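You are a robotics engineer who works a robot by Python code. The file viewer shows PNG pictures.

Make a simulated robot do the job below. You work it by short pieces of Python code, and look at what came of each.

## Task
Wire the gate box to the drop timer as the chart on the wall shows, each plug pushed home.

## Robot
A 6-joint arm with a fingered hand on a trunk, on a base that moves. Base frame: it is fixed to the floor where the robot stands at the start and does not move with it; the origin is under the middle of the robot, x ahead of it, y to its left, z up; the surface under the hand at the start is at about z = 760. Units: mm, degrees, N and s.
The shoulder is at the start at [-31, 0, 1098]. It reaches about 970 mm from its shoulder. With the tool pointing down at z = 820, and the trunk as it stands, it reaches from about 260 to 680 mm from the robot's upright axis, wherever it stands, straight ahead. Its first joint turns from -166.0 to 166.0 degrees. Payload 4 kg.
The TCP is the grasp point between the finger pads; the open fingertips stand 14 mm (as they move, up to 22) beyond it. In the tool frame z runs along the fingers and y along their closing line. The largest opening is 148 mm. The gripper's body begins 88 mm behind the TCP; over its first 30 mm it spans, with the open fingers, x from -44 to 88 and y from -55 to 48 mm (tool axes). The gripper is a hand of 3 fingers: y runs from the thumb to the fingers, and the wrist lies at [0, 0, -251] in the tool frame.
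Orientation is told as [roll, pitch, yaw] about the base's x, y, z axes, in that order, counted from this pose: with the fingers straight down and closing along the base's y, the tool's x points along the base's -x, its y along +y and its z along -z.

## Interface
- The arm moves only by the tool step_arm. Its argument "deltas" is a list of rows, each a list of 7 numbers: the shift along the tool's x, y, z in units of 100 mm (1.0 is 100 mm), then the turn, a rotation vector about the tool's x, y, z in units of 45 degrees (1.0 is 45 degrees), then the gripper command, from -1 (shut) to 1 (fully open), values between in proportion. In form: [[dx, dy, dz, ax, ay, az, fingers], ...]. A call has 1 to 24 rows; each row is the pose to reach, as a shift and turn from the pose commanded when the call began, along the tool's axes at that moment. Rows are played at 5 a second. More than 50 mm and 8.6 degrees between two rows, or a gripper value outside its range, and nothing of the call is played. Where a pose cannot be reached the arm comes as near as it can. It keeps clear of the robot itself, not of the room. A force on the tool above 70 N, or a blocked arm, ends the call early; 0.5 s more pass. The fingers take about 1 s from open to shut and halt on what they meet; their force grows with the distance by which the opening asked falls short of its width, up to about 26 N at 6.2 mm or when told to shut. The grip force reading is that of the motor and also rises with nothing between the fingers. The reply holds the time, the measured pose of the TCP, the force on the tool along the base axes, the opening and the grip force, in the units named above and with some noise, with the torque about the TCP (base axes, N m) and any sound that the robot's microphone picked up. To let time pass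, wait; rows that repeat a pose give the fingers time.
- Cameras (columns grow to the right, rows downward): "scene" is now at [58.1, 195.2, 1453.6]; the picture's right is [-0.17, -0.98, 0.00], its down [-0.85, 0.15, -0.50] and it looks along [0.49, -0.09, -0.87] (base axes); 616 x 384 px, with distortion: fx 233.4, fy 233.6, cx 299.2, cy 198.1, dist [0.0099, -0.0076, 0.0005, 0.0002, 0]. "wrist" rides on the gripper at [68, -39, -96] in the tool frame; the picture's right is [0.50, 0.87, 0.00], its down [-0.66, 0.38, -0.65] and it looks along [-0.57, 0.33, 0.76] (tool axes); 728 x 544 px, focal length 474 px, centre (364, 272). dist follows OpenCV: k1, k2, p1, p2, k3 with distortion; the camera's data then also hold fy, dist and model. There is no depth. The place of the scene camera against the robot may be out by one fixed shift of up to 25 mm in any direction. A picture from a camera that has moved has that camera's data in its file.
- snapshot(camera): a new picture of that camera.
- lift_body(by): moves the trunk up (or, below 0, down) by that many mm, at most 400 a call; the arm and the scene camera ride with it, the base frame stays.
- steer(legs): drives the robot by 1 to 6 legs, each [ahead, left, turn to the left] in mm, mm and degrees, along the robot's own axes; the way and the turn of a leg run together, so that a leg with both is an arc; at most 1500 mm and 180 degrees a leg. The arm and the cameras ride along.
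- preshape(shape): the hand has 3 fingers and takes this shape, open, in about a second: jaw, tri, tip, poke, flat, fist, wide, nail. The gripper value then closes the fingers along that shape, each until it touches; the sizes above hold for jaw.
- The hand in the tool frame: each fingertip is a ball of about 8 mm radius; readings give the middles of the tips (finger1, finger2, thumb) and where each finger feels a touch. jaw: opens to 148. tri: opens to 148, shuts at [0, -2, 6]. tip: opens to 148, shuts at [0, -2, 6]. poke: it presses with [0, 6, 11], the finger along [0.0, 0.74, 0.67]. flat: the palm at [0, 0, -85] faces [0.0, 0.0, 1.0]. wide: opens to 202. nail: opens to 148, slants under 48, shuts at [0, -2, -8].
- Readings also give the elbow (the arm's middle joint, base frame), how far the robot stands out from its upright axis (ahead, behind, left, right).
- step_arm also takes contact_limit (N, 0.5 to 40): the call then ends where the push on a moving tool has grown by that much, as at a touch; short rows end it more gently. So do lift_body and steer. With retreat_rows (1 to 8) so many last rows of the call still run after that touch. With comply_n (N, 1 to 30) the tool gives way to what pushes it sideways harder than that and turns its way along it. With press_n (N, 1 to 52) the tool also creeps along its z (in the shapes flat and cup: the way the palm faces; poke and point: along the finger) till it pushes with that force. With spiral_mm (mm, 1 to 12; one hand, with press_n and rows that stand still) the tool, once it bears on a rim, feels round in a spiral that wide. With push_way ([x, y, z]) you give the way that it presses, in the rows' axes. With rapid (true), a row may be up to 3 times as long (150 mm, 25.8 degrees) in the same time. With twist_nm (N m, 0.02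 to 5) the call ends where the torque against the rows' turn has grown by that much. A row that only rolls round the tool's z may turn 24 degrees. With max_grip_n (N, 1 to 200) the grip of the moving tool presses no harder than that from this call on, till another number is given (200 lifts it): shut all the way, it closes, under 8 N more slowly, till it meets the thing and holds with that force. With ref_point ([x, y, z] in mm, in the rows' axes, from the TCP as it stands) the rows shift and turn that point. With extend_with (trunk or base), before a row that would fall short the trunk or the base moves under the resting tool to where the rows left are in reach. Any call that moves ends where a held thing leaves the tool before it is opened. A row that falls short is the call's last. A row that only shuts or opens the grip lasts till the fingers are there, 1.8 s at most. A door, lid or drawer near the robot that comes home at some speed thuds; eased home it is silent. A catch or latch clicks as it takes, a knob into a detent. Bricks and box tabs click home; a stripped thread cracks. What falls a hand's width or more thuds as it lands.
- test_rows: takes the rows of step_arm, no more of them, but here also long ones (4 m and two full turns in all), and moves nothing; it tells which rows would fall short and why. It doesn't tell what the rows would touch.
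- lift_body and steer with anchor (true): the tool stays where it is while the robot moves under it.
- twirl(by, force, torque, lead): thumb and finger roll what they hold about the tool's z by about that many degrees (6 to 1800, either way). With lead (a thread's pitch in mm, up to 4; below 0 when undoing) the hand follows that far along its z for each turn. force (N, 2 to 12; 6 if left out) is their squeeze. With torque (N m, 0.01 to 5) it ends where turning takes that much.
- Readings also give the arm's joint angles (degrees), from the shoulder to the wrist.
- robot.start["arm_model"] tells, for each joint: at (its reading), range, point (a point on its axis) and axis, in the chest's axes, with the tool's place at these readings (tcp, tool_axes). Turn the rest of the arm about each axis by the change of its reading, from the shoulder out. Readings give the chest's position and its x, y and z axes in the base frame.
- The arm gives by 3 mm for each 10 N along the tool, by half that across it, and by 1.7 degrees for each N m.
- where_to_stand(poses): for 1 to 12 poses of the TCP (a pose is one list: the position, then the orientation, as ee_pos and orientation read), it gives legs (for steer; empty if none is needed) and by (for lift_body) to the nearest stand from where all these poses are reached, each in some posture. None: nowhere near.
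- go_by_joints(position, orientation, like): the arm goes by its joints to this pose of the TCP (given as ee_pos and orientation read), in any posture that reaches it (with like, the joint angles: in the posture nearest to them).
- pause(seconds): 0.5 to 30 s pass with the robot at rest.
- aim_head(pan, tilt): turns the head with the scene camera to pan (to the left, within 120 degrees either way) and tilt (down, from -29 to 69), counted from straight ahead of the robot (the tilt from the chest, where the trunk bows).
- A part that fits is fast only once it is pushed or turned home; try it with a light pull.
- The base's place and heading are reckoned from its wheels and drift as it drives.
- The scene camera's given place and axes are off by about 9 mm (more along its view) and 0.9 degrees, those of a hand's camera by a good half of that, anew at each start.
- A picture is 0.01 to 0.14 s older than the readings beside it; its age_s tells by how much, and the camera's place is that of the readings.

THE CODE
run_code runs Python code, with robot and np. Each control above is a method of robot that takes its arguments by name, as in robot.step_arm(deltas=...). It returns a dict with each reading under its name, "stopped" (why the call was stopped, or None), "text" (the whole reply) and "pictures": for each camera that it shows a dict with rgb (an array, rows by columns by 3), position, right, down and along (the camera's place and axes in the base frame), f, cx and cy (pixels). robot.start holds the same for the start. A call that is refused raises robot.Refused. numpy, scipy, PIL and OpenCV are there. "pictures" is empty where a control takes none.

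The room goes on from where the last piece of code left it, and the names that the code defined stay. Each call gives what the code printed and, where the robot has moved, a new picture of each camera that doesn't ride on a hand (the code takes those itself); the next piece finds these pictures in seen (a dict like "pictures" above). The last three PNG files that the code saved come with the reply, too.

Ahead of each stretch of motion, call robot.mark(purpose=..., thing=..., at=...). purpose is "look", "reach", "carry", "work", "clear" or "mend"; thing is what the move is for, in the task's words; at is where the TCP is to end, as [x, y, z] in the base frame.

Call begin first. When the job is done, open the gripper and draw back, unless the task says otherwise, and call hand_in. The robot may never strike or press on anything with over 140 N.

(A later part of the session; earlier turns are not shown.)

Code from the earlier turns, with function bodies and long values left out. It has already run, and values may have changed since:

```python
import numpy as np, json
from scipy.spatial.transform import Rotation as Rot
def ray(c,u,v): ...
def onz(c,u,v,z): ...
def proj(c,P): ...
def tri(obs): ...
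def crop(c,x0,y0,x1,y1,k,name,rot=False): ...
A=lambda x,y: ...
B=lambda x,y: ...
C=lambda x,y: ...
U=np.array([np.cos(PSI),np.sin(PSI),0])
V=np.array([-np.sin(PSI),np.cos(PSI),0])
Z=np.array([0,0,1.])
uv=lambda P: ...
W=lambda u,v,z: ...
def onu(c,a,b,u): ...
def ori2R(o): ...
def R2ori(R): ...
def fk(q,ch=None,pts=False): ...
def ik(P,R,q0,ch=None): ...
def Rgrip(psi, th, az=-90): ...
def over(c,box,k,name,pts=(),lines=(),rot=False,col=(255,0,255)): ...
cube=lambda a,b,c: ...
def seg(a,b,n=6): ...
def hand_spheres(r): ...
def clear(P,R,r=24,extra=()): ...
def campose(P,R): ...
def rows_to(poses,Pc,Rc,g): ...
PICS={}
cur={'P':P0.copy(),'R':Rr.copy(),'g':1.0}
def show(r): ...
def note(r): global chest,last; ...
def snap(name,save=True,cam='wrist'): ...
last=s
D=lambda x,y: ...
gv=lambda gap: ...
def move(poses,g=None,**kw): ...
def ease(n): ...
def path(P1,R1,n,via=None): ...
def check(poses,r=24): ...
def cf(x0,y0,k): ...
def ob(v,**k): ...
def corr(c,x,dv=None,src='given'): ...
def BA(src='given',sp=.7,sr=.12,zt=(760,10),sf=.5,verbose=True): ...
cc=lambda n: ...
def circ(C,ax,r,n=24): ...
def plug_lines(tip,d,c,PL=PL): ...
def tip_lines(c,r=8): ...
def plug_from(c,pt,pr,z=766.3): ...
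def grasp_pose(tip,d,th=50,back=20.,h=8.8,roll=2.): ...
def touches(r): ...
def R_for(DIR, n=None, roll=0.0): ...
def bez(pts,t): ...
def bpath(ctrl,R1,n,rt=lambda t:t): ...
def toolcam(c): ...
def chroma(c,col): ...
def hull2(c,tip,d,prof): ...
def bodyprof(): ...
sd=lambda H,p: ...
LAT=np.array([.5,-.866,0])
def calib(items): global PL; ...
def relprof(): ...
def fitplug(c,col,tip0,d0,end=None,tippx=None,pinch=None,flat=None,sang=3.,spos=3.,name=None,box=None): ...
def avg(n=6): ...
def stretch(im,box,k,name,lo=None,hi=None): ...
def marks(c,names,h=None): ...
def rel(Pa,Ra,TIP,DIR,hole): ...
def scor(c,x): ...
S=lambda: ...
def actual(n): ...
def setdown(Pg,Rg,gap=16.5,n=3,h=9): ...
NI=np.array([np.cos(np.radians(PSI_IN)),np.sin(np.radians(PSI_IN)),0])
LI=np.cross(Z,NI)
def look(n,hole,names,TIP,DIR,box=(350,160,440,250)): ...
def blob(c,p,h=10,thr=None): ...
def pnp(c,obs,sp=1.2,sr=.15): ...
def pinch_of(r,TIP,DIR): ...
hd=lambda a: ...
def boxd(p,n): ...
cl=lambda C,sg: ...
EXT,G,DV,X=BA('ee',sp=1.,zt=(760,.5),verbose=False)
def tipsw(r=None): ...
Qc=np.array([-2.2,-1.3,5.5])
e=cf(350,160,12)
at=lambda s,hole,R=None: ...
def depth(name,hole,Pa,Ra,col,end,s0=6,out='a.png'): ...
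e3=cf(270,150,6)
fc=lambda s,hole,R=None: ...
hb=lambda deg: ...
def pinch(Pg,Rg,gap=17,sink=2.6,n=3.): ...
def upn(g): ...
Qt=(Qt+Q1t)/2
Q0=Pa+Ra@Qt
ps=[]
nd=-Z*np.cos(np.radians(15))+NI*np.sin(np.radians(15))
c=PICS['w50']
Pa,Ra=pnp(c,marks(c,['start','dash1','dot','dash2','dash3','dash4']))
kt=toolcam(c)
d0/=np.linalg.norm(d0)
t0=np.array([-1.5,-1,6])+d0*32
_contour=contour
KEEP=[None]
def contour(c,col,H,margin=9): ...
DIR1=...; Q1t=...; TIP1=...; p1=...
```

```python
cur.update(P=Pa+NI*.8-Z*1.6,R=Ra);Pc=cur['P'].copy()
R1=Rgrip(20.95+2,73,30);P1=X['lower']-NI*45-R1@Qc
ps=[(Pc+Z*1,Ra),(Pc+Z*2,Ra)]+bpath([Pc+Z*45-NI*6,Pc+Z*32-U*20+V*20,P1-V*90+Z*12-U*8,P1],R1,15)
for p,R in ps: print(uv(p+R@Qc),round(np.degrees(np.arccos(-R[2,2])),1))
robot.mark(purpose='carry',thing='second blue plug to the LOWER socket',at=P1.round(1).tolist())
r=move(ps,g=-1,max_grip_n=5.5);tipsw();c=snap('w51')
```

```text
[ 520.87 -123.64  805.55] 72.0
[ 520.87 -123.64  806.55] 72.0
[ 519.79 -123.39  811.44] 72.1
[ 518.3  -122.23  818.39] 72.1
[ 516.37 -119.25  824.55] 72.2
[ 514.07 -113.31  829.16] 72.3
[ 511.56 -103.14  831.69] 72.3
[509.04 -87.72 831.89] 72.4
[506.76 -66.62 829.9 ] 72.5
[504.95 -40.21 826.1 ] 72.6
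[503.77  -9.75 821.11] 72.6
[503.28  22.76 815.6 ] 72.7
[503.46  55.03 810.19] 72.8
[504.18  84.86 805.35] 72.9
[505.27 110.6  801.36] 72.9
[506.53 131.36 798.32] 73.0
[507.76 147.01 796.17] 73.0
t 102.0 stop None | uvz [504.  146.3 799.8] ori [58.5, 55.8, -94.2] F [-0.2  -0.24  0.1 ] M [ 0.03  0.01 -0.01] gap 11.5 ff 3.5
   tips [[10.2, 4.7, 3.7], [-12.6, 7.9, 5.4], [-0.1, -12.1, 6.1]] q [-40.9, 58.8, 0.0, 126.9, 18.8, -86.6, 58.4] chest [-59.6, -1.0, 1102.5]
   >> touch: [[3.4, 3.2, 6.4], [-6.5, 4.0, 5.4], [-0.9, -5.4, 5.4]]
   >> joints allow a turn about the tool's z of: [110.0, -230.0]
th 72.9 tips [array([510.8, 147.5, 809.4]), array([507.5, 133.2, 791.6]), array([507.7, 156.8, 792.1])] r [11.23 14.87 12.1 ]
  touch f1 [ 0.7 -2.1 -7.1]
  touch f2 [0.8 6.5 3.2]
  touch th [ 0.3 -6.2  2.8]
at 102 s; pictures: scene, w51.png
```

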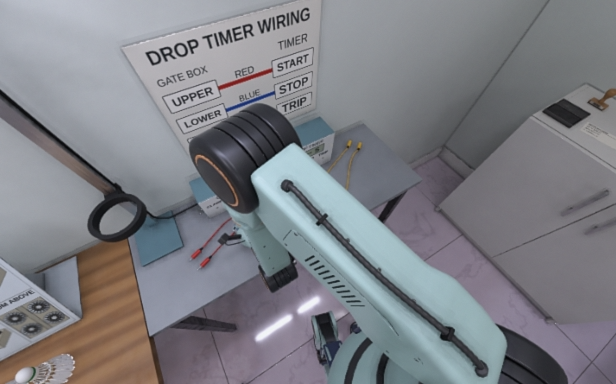

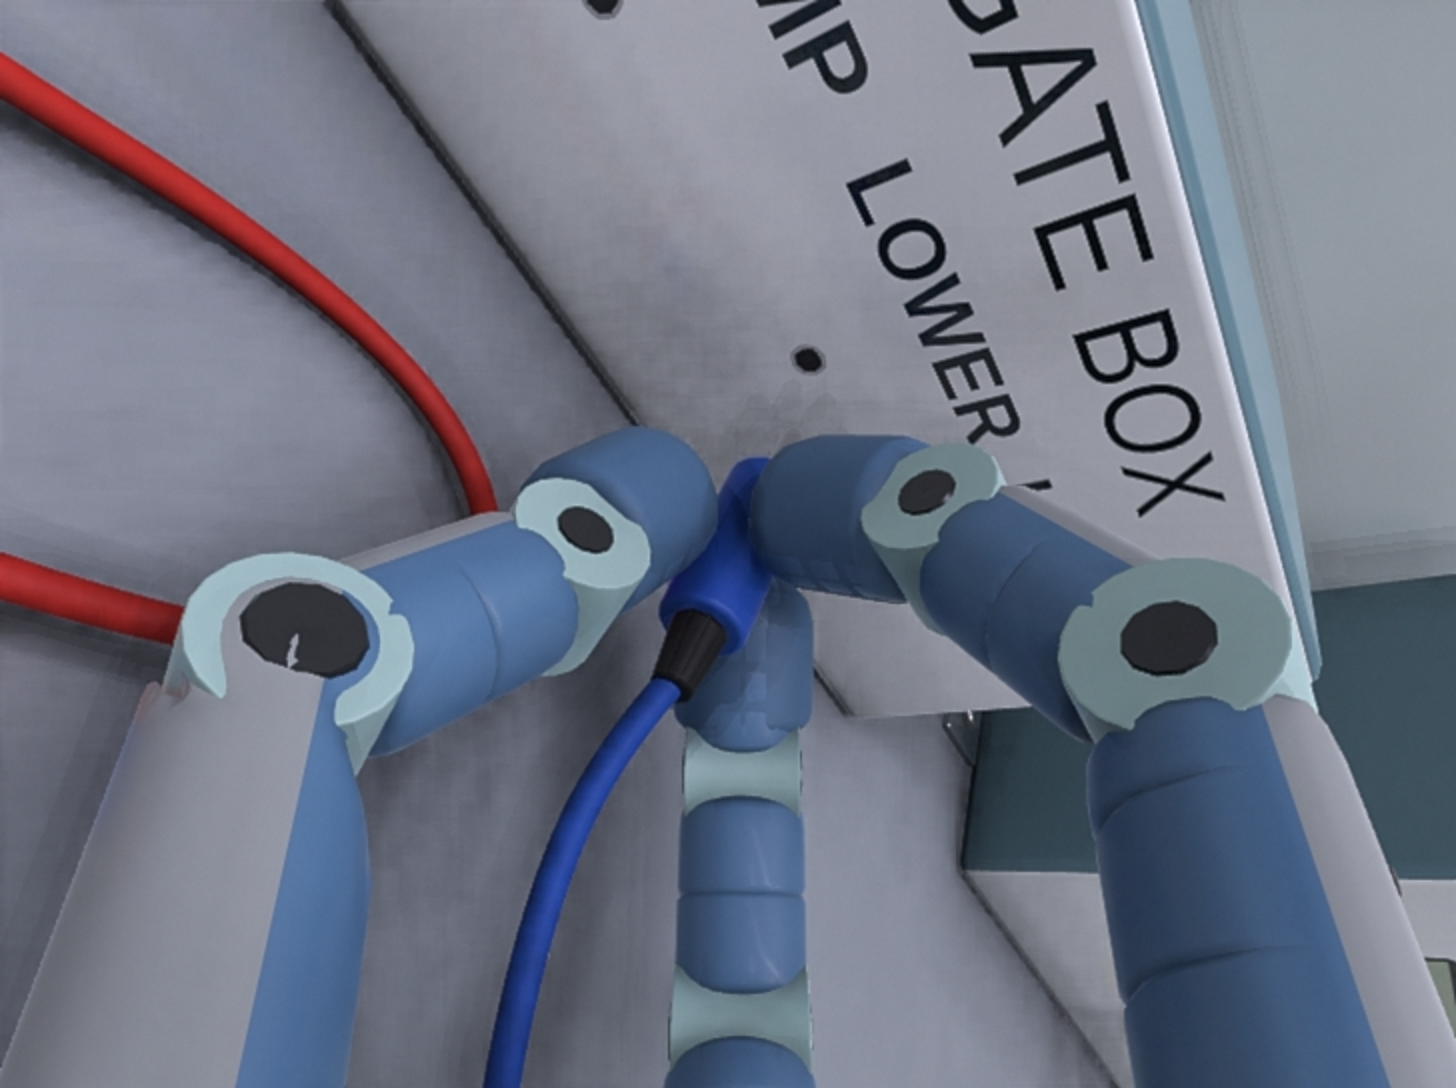

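```python
c=PICS['w51'];im=avg(8);stretch(im,(350,160,440,250),12,'b.png',50,140)
k0=corr(c,EXT,None,'ee');print({n:proj(k0,X[n])*2 for n in['lower','clamp','gBR','tBL','gTR']})
obs={'lower':blob(c,D(808,358),12),'gBR':D(849,714),'tBL':D(963,869)};Pa,Ra=pnp(c,obs)
k=corr(dict(c,ee=(Pa,Ra)),EXT,None,'ee');print({n:proj(k,X[n])*2 for n in['lower','clamp','gBR','tBL','gTR']})
over(k,(0,0,728,544),2,'c.png',[X[n] for n in['lower','clamp','gBR','tBL','gTR']],[[X['gBL']+(X['gBR']-X['gBL'])*t for t in np.linspace(.1,1,5)],[X['gTL']+(X['gTR']-X['gTL'])*t for t in np.linspace(.1,1,5)]])
kt=toolcam(dict(c,rgb=np.clip(im,0,255).astype(np.uint8)))
d0=np.array([.27,.28,.92]);d0/=np.linalg.norm(d0);t0=np.array([-2,-1.5,4])+d0*32
TIP,DIR=fitplug(kt,'blue',t0,d0,end=D(670,686),pinch=(LAT,.3,1.),sang=8,name='a.png')
print(TIP,DIR,pinch_of(last,TIP,DIR));rel(Pa,Ra,TIP,DIR,'lower')
```

```text
{'lower': array([804.35, 364.68]), 'clamp': array([594.09,  -3.35]), 'gBR': array([863.61, 723.38]), 'tBL': array([969.95, 877.95]), 'gTR': array([1306.08,  692.19])}
pnp ['lower', 'gBR', 'tBL'] dx [-2.95 -0.47  1.08 -0.74 -0.34  0.03] res px 4.01
{'lower': array([803.92, 358.8 ]), 'clamp': array([603.3 ,  -5.67]), 'gBR': array([856.53, 714.45]), 'tBL': array([959.09, 868.52]), 'gTR': array([1290.22,  685.12])}
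fit n 157 rms 0.52 mean 0.11 dx [ 0.66 -1.07 -2.39  0.09 -2.94]
[ 5.93  5.69 31.66] [0.23 0.26 0.94] (array([-0.7 , -1.83,  4.31]), np.float64(29.13356723562746))
tip-hole (along,left,up) [-19.02  -1.07   3.09] yaw -4.5 pitch 2.2
at 102 s; pictures: b.png, c.png, a.png
```

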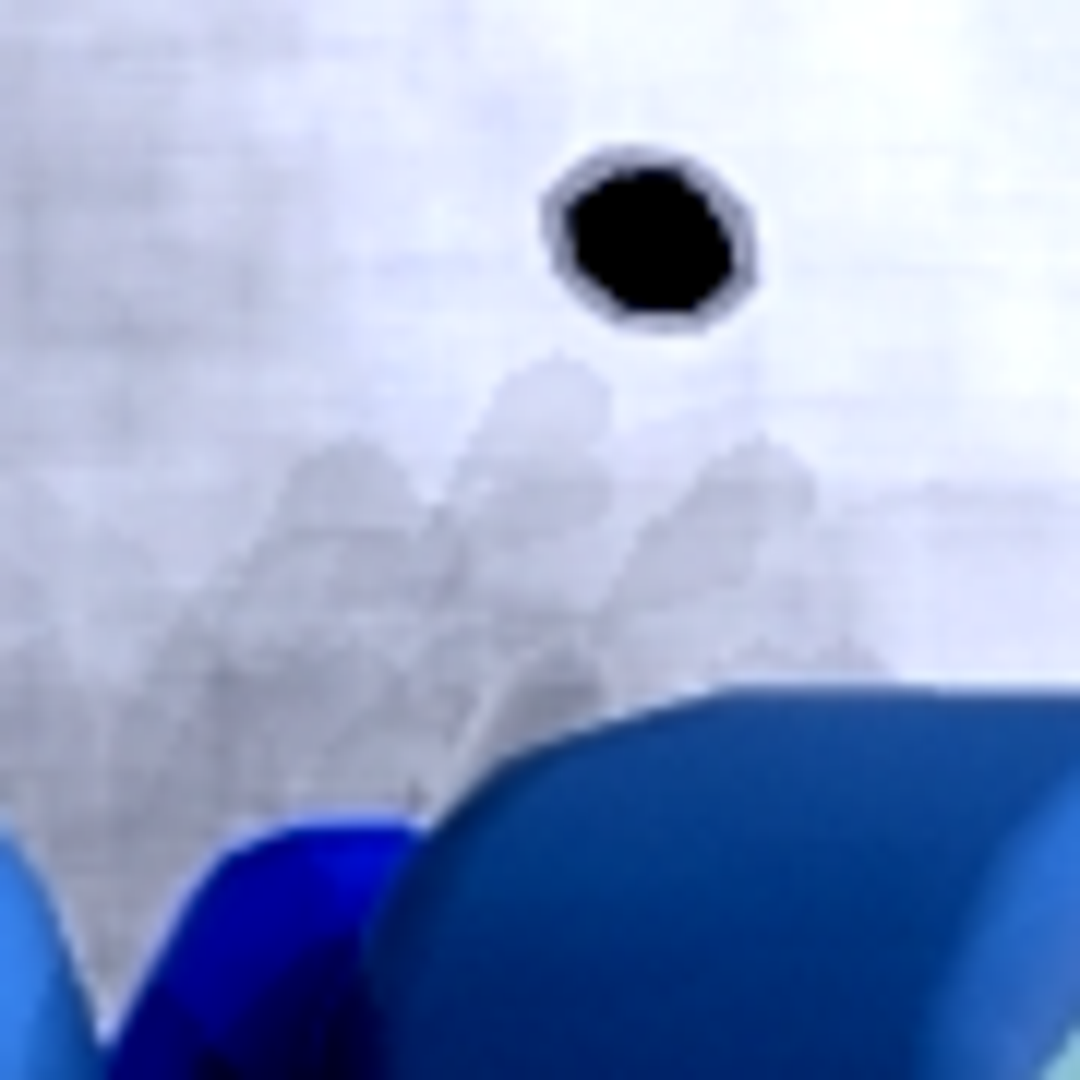

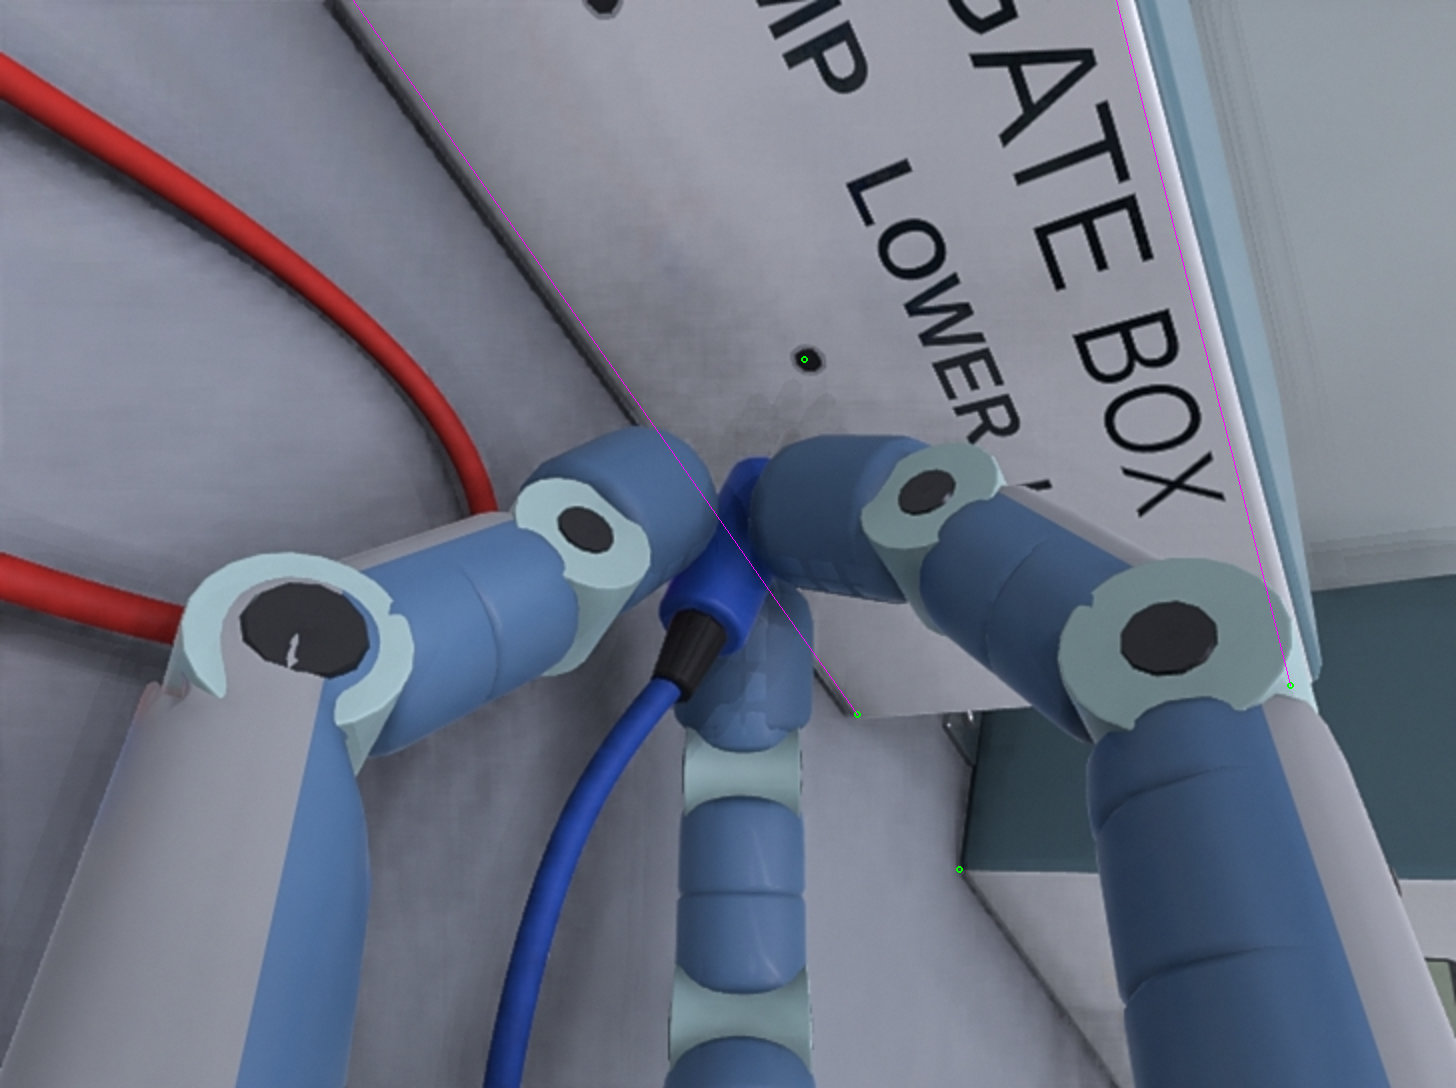

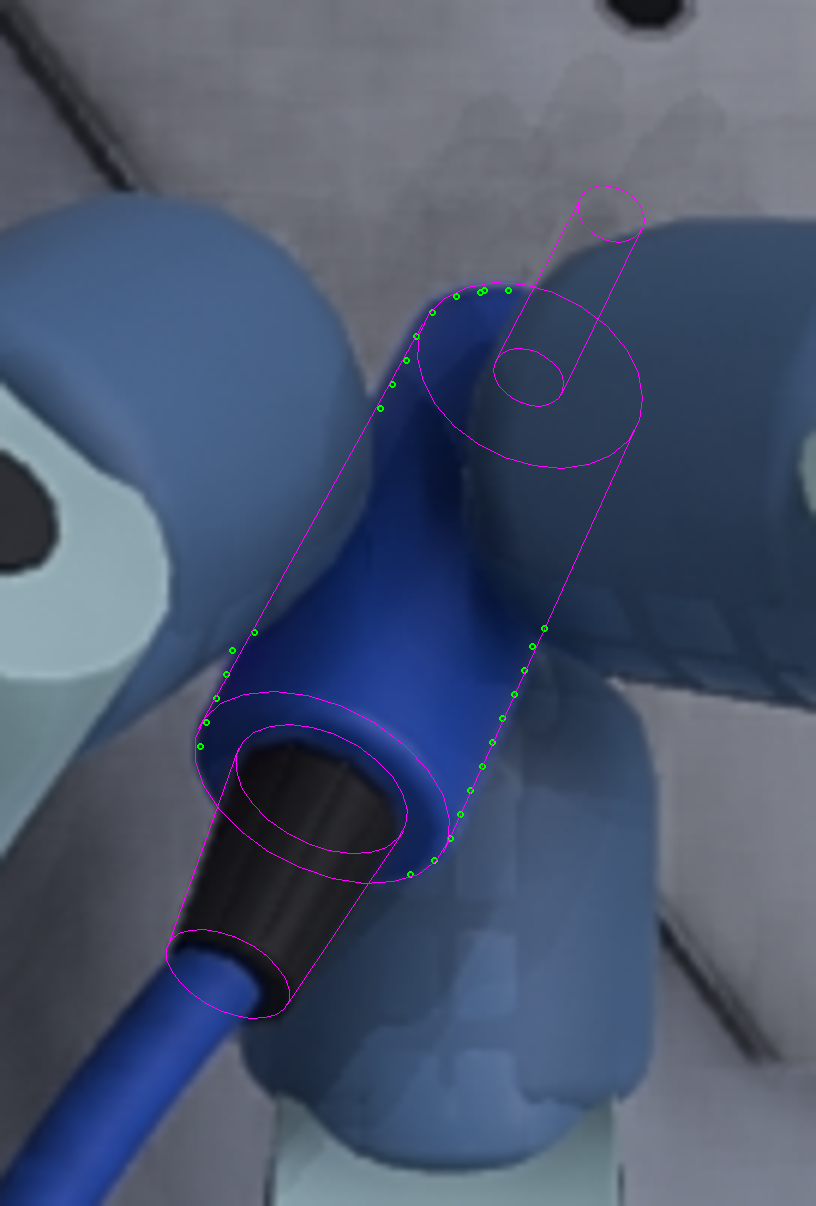

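```python
Pa,Ra=pnp(c,{'lower':obs['lower'],'clamp':D(601,-6)})
TIP,DIR=fitplug(kt,'blue',TIP,DIR,end=D(670,686),tippx=e(565,668),pinch=(LAT,.6,.7),sang=8)
print(TIP,DIR);rel(Pa,Ra,TIP,DIR,'lower')
cur.update(P=Pa,R=Ra);Ri=R_for(DIR,upn(2));print('th',np.degrees(np.arccos(-Ri[2,2])))
robot.mark(purpose='carry',thing='second blue plug into the LOWER socket',at=at(13.3,'lower').round(1).tolist())
ps=path(at(-4.5,'lower')+Z*1,Ri,5)
r=move(ps,g=-1,max_grip_n=15);tipsw()
def look2(n,hole,names,col,TIP,DIR):
    c=snap(n,save=False);im=avg(8);m=marks(c,names);Pa,Ra=pnp(c,m);rel(Pa,Ra,TIP,DIR,hole)
    c['rgb']=np.clip(im,0,255).astype(np.uint8);k=corr(dict(c,ee=(Pa,Ra)),EXT,None,'ee')
    stretch(im,(350,160,440,250),12,'a.png',30,140)
    over(k,(270,150,450,380),6,'c.png',[X[hole]],plug_lines(Pa+Ra@TIP,Ra@DIR,k));return Pa,Ra
Pa,Ra=look2('w52','lower',['clamp','lower'],'blue',TIP,DIR)
```

```text
pnp ['lower', 'clamp'] dx [-1.6  -0.41 -0.09 -0.02 -0.01  0.01] res px 0.11
fit n 157 rms 0.55 mean 0.09 dx [-0.4   0.2   0.46  0.71  0.48]
[ 5.95  5.64 32.08] [0.24 0.25 0.94]
tip-hole (along,left,up) [-17.35  -1.42   1.74] yaw -3.8 pitch 2.5
th 72.60684451680477
t 103.4 stop None | uvz [517.88 145.04 798.3 ] ori [56.8, 57.1, -91.5] F [-1.3  -0.04  1.  ] M [-0.01 -0.01  0.03] gap 12.1 ff 10.8
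   tips [[8.7, 5.4, 4.1], [-11.6, 7.7, 4.8], [0.2, -10.4, 5.2]] q [-37.0, 58.5, 0.0, 125.7, 10.5, -84.7, 58.3] chest [-59.8, -1.1, 1102.4]
   >> touch: [[4.2, 2.6, 4.5], [-6.2, 4.5, 5.0], [-1.1, -5.5, 4.3]]
   >> joints allow a turn about the tool's z of: [110.0, -230.0]
th 72.7 tips [array([524.9, 145.2, 806.8]), array([521.8, 133.1, 790.6]), array([520.4, 154.6, 792.2])] r [10.24 13.92 10.4 ]
  touch f1 [-1.2  0.2 -5.2]
  touch f2 [0.6 5.5 3. ]
  touch th [ 0.  -5.   1.4]
pnp ['lower'] dx [-0.52 -1.08 -0.74 -0.    0.01 -0.01] res px 0.04
tip-hole (along,left,up) [-2.74 -1.26 -0.6 ] yaw 0.2 pitch 2.1
at 103 s; pictures: scene, a.png, c.png
```

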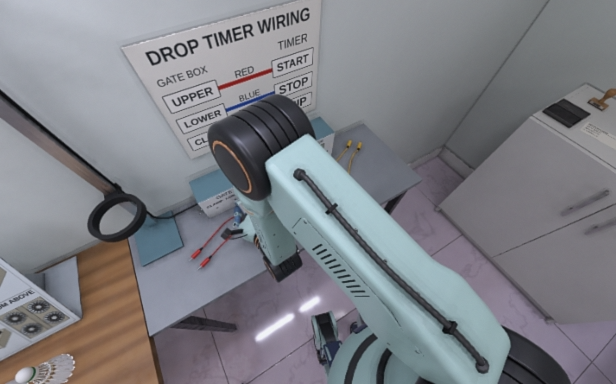

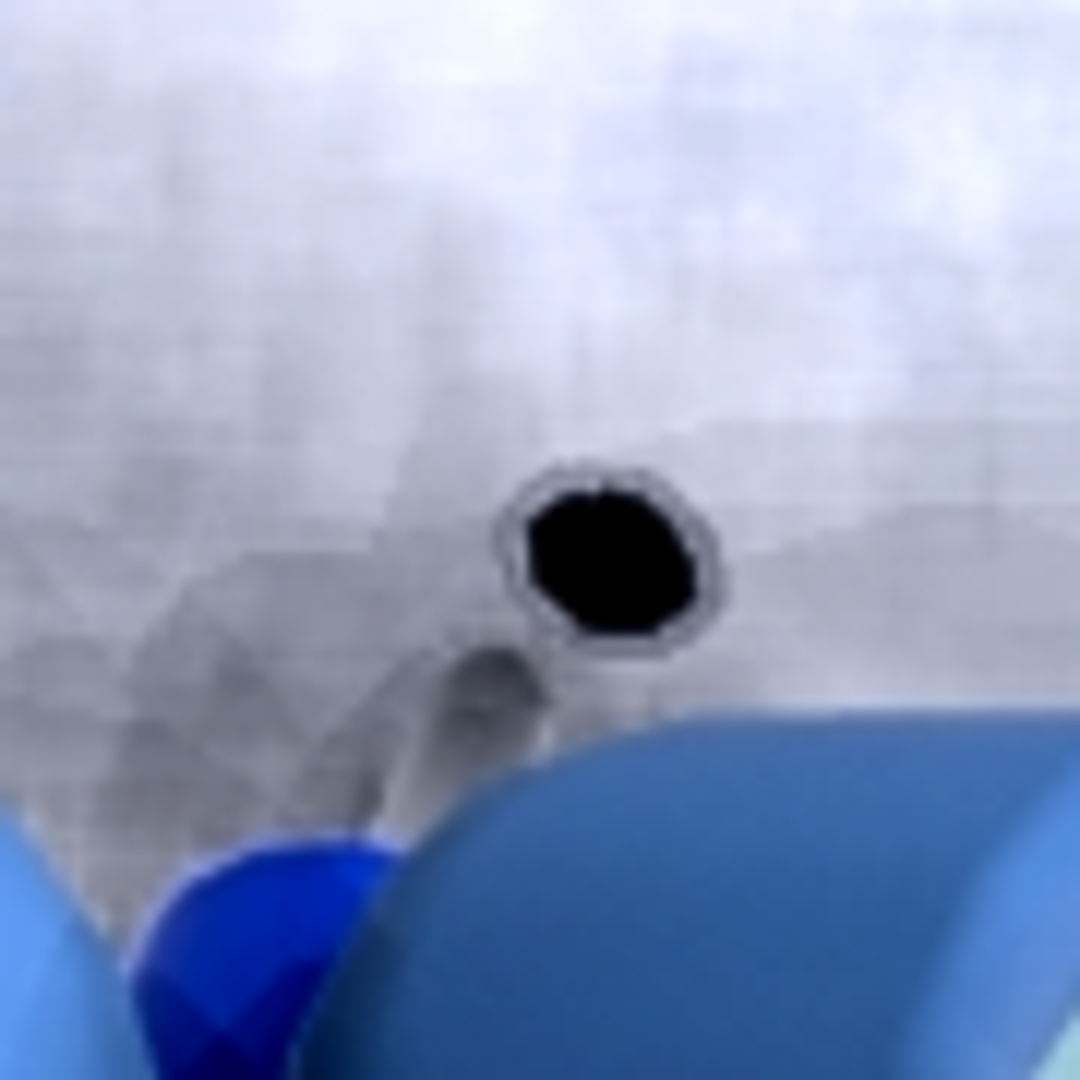

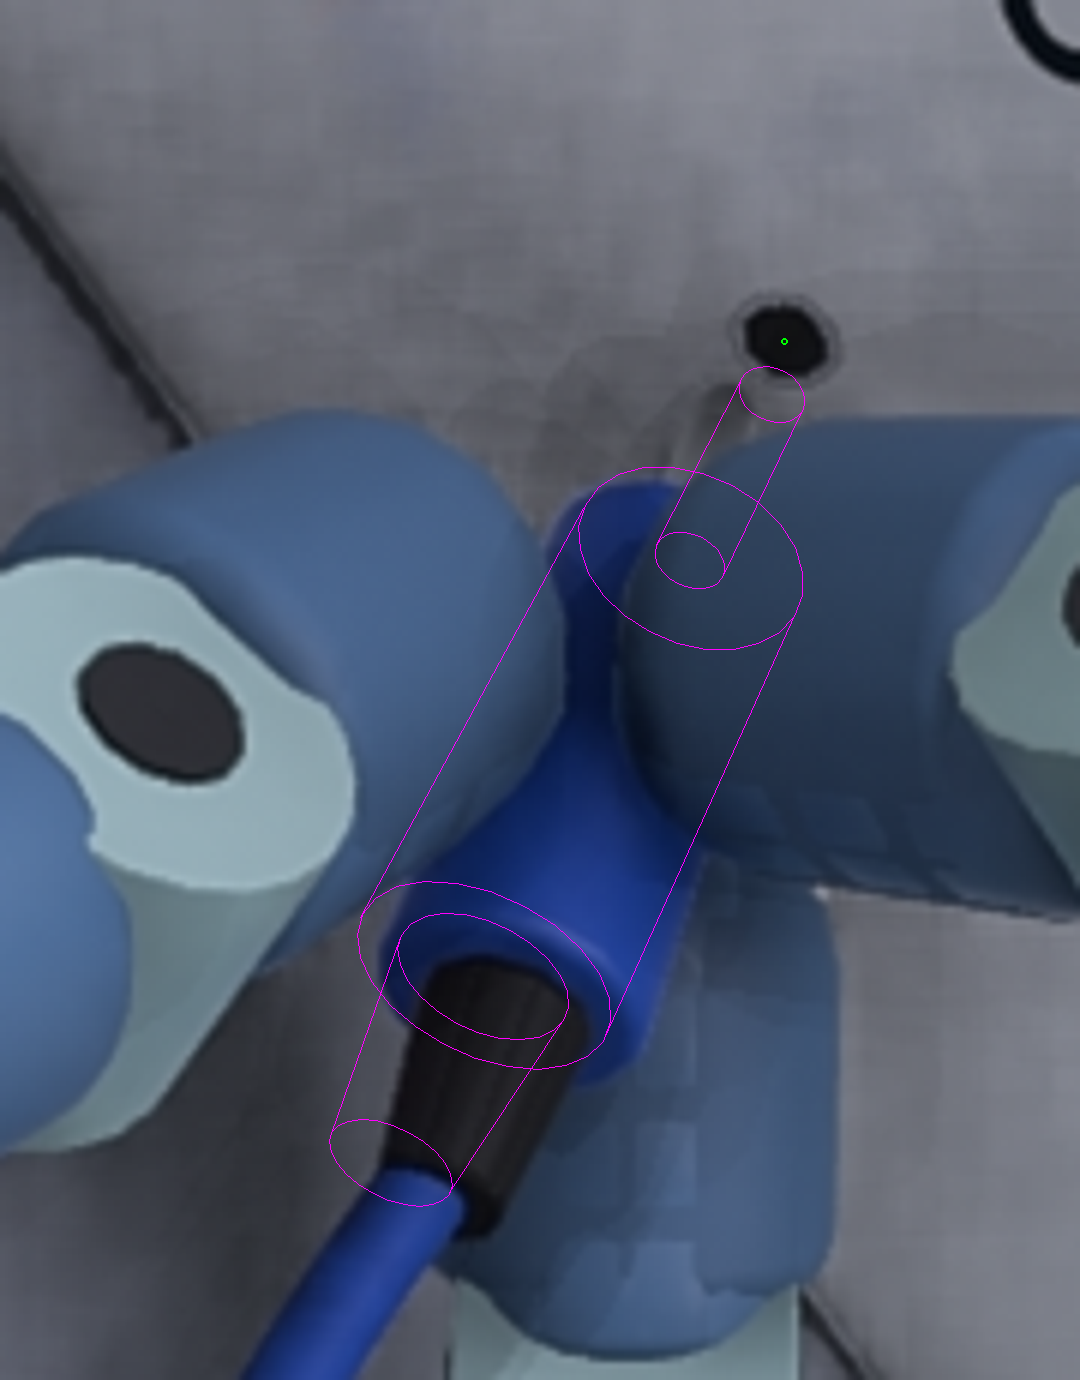

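```python
c=PICS['w52'];k=corr(dict(c,ee=(Pa,Ra)),EXT,None,'ee');print(proj(k,X['clamp']))
over(k,(230,0,330,50),10,'b.png',[X['clamp']],[circ(X['clamp'],NI,2.45),circ(X['clamp'],NI,3.3)])
kt=toolcam(c)
for sg in(.7,5):
    T1,D1=fitplug(kt,'blue',TIP+np.array([-2,-1,0]),DIR+np.array([-.07,-.04,.02]),end=e3(437,1205),tippx=e(495,668),pinch=(LAT,.6,sg),sang=8,name='a.png')
    D1/=np.linalg.norm(D1);print(T1,D1,pinch_of(last,T1,D1));rel(Pa,Ra,T1,D1,'lower')
```

```text
[288.33  11.69]
fit n 135 rms 0.39 mean -0.05 dx [-0.57  0.47 -0.13  2.98  2.9 ]
[ 5.35  3.85 31.94] [0.23 0.17 0.96] (array([-1.43, -1.17,  3.93]), np.float64(29.249756603466576))
tip-hole (along,left,up) [-3.42 -0.04 -1.87] yaw 4.0 pitch -0.7
fit n 135 rms 0.39 mean -0.02 dx [-0.72  0.55  0.04  3.07  3.04]
[ 5.29  3.9  32.09] [0.23 0.17 0.96] (array([-1.6 , -1.12,  3.95]), np.float64(29.40281513282435))
tip-hole (along,left,up) [-3.28 -0.09 -1.95] yaw 4.1 pitch -0.6
at 103 s; pictures: b.png, a.png
```

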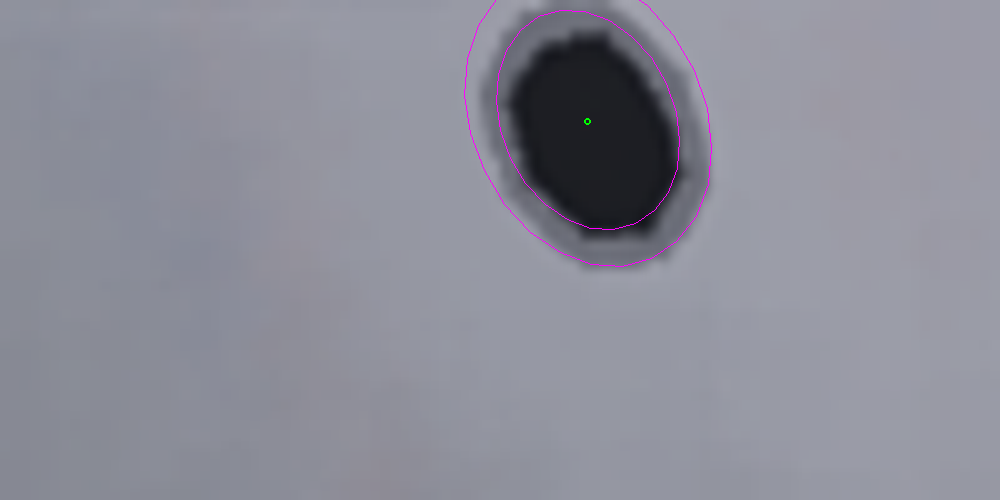

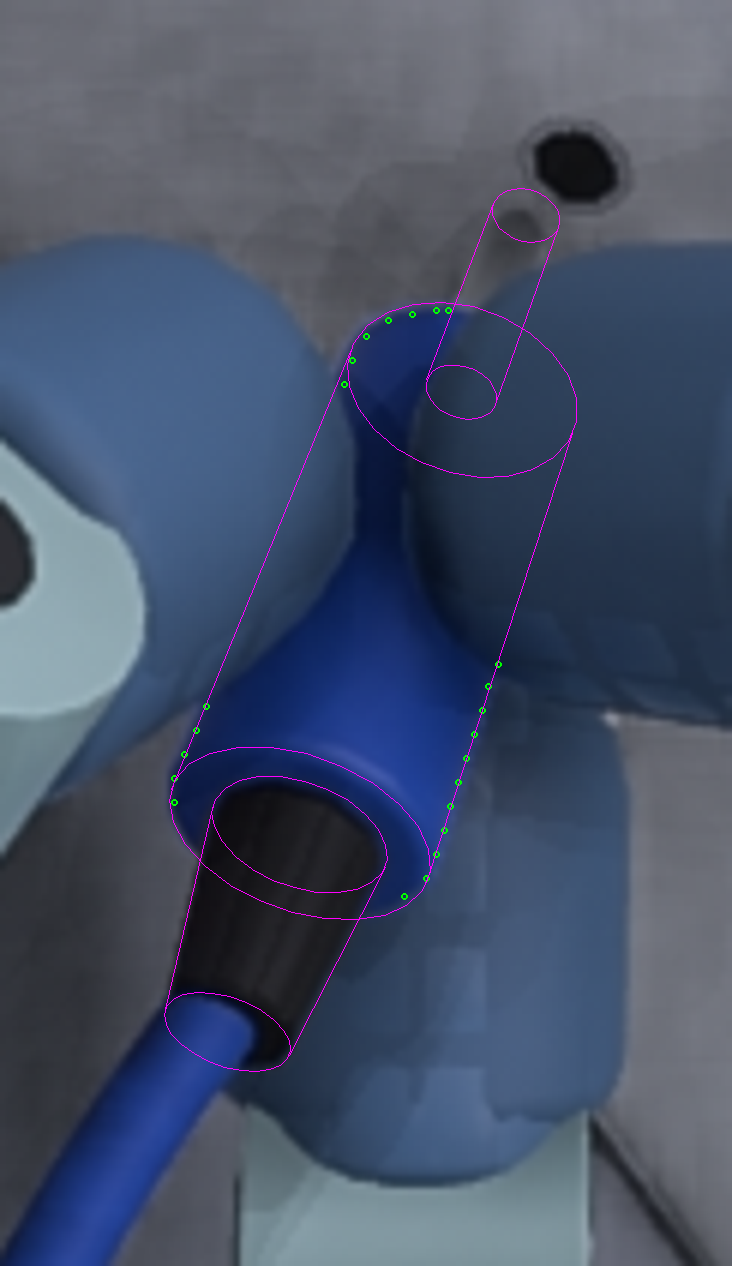

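```python
Pa,Ra=pnp(c,{'lower':blob(c,proj(k,X['lower']),12),'clamp':cf(230,0,10)(595,137)})
TIP,DIR=T1,D1;rel(Pa,Ra,TIP,DIR,'lower')
cur.update(P=Pa,R=Ra);Ri=R_for(DIR,upn(.5));print('th',np.degrees(np.arccos(-Ri[2,2])))
r=move(path(at(-1.3,'lower')+Z*.2,Ri,3),max_grip_n=12);tipsw()
def marks(c,names,h=None):
    k=corr(c,EXT,None,'ee');out={};off=np.zeros(2)
    for n in names:
        p=proj(k,X[n])+off;hh=24 if n.startswith(('dash','dot')) else 14
        if not n.startswith(('dash','dot')) and 8<p[1]<20:
            g=c['rgb'].astype(float).mean(2)[0:34,int(p[0])-16:int(p[0])+17];w=np.clip((np.percentile(g,70)*.62-g)/15,0,1);yy,xx=np.mgrid[:34,:33]
            if w[0].sum()<1.5: out[n]=np.array([(w*xx).sum()/w.sum()+int(p[0])-16,(w*yy).sum()/w.sum()]);off=out[n]-proj(k,X[n])
        elif hh<p[0]<727-hh and hh<p[1]<543-hh:
            q=blob(c,p,hh)
            if hh<q[0]<727-hh and hh<q[1]<543-hh: q=blob(c,q,hh);out[n]=q;off=q-proj(k,X[n])
    return out
Pa,Ra=look2('w53','lower',['clamp'],'blue',TIP,DIR)
```

```text
pnp ['lower', 'clamp'] dx [-1.25 -0.97 -0.35  0.01  0.01 -0.01] res px 0.12
tip-hole (along,left,up) [-3.92  0.27 -1.56] yaw 4.1 pitch -0.6
th 73.75098981456519
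t 104.5 stop None | uvz [518.45 147.93 799.1 ] ori [59.0, 56.9, -93.7] F [-4.25 -0.19 -0.9 ] M [-0.01 -0.01  0.  ] gap 12.1 ff 11.8
   tips [[8.1, 4.8, 3.0], [-11.6, 7.7, 4.8], [0.2, -10.4, 5.2]] q [-40.1, 59.2, 0.0, 124.5, 17.7, -85.3, 58.4] chest [-59.9, -1.2, 1102.4]
   >> touch: [[3.0, 2.9, 5.4], [-7.0, 3.8, 5.3], [-1.2, -5.9, 4.0]]
   >> joints allow a turn about the tool's z of: [110.0, -230.0]
th 73.7 tips [array([524. , 147.9, 807.3]), array([521.7, 135.7, 791.6]), array([521.7, 157.2, 792.9])] r [ 9.42 13.92 10.4 ]
  touch f1 [ 0.8 -0.8 -5.8]
  touch f2 [0.9 5.7 1.9]
  touch th [-0.7 -4.6  1.3]
pnp ['clamp'] dx [-0.14 -0.62 -0.51 -0.01  0.    0.  ] res px 0.02
tip-hole (along,left,up) [-2.03  0.76 -0.35] yaw 0.1 pitch 0.4
at 104 s; pictures: scene, a.png, c.png
```

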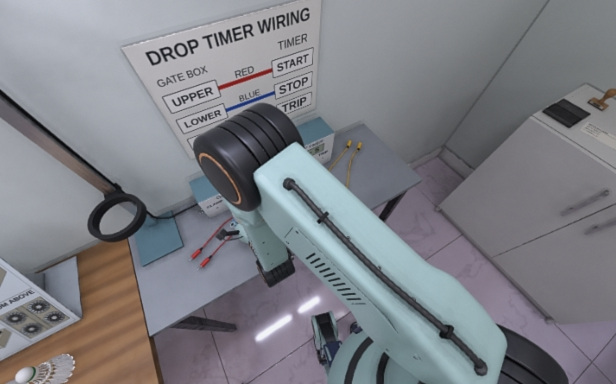

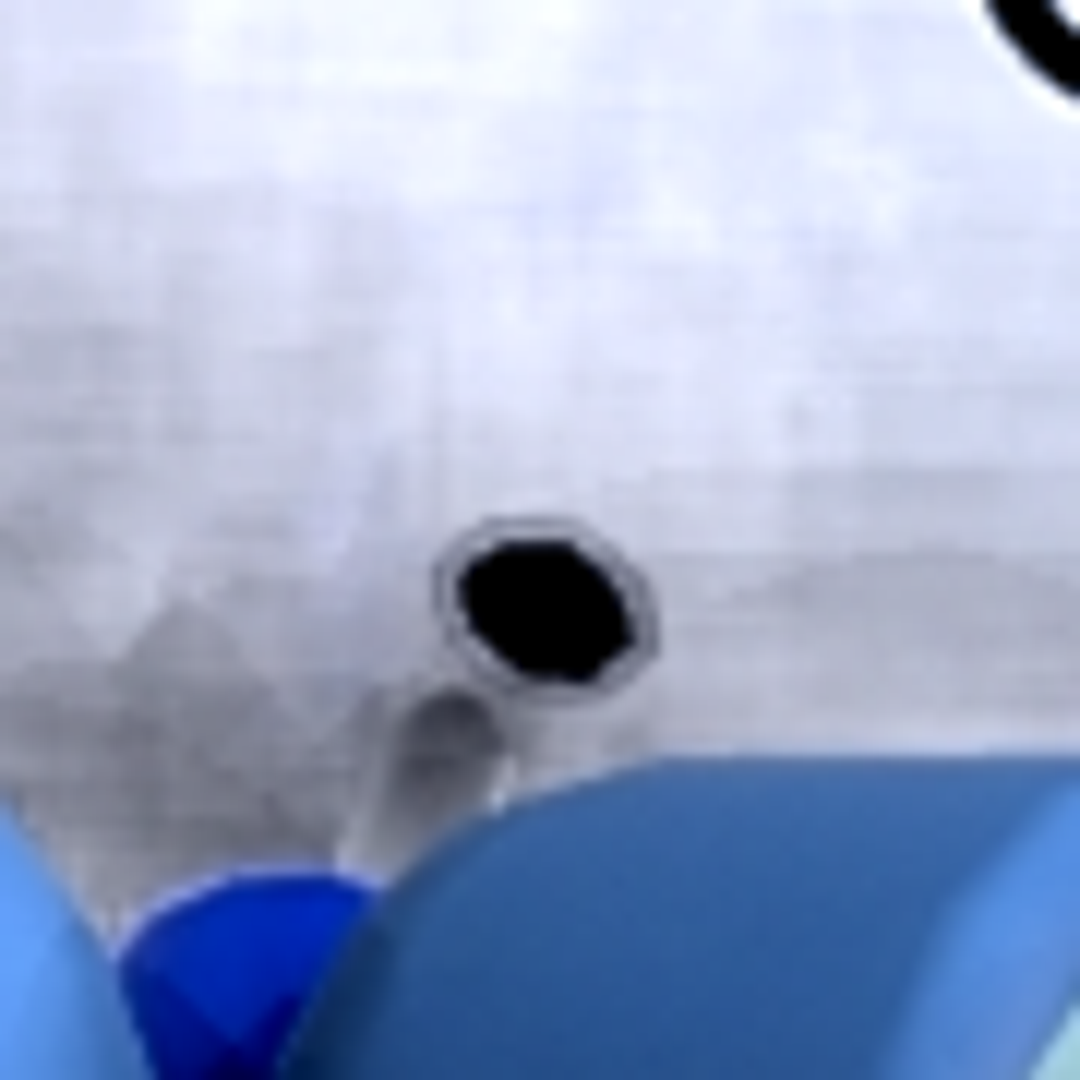

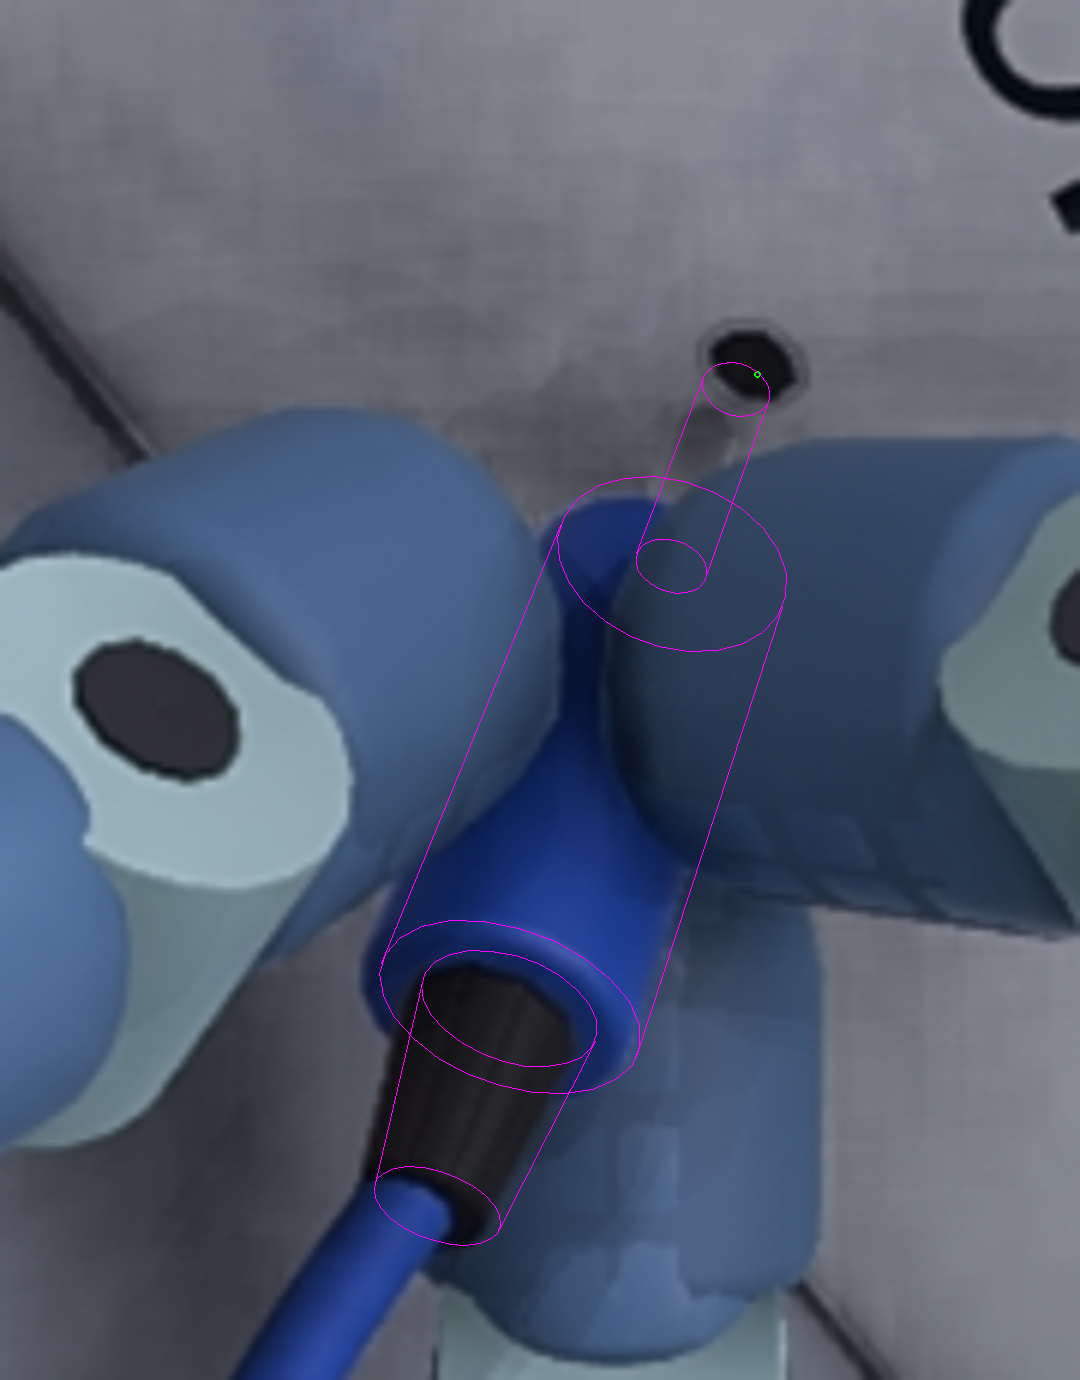

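```python
c=PICS['w53'];m=marks(c,['clamp','lower']);print(m);Pa,Ra=pnp(c,m)
k=corr(dict(c,ee=(Pa,Ra)),EXT,None,'ee')
def onplane(k,px,P0,n):
    d=k['along']+k['right']*(px[0]-k['cx'])/k['f']+k['down']*(px[1]-k['cy'])/k['f'];return k['position']+d*((P0-k['position'])@n)/(d@n)
for s_ in(-.6,-2,-3.5):
    q=onplane(k,e(447,708),X['lower']+NI*s_,NI);print(s_,(q-X['lower'])@LI,(q-X['lower'])[2],'tool',Ra.T@(q-Pa))
kt=toolcam(c)
T1,D1=fitplug(kt,'blue',TIP,DIR,end=e3(425,1215),tippx=e(447,708),pinch=(LAT,.6,5),sang=8,name='a.png');print(T1,D1,pinch_of(last,T1,D1));rel(Pa,Ra,T1,D1,'lower')
over(k,(0,0,728,544),2,'c.png',[X[n] for n in['lower','clamp','gBR','tBL','gTR']],[[X['lower']-Z*36.2+LI*t for t in np.linspace(-100,80,9)],[X['lower']+Z*58.8+LI*t for t in np.linspace(-100,80,9)]])
print(last['text'])
```

```text
{'clamp': array([278.06,  23.71]), 'lower': array([394.99, 210.49])}
pnp ['clamp', 'lower'] dx [-1.11 -0.9   0.1  -0.01 -0.   -0.  ] res px 0.08
-0.6 -1.5805162233486032 -3.7390842139558345 tool [ 1.3   4.53 35.46]
-2 -0.6714128294154886 -2.8397552994954367 tool [ 2.18  3.93 33.9 ]
-3.5 0.30262652122715666 -1.876188605430798 tool [ 3.13  3.28 32.22]
fit n 131 rms 0.46 mean 0.03 dx [-0.67 -0.5  -0.45  0.49 -1.67]
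[ 3.67  3.3  31.88] [0.21 0.17 0.96] (array([-2.2 , -1.5 ,  4.28]), np.float64(28.624194315100688))
tip-hole (along,left,up) [-3.7   0.54 -1.32] yaw -0.6 pitch -1.2
time: 104.5
ee_pos: [431.0, 323.9, 799.1]
orientation: [59.0, 56.9, -93.7]
contact_force: [-3.9, -1.7, -0.9]
moment: [-0.01, -0.01, 0.0]
finger_gap: 12.1
finger_force: 11.8
shape: jaw
fingertips: [[8.1, 4.8, 3.0], [-11.6, 7.7, 4.8], [0.2, -10.4, 5.2]]
touch: [[3.0, 2.9, 5.4], [-7.0, 3.8, 5.3], [-1.2, -5.9, 4.0]]
joint angles: [-40.1, 59.2, 0.0, 124.5, 17.7, -85.3, 58.4]
elbow: [251.9, 220.8, 1212.9]
joints allow a turn about the tool's z of: [110.0, -230.0]
trunk travel left (down, up): [-250.0, 67.0]
robot x, y, heading: [-2.1, 0.6, 0.2]
stands out: [452.0, 293.0, 374.0, 260.0]
chest position: [-59.9, -1.2, 1102.4]
chest axes: [[0.9881, 0.0, -0.1539], [0.0, 1.0, 0.0002], [0.1539, -0.0002, 0.9881]]
head pan, tilt: [-10.0, 60.0]
at 104 s; pictures: a.png, c.png
```

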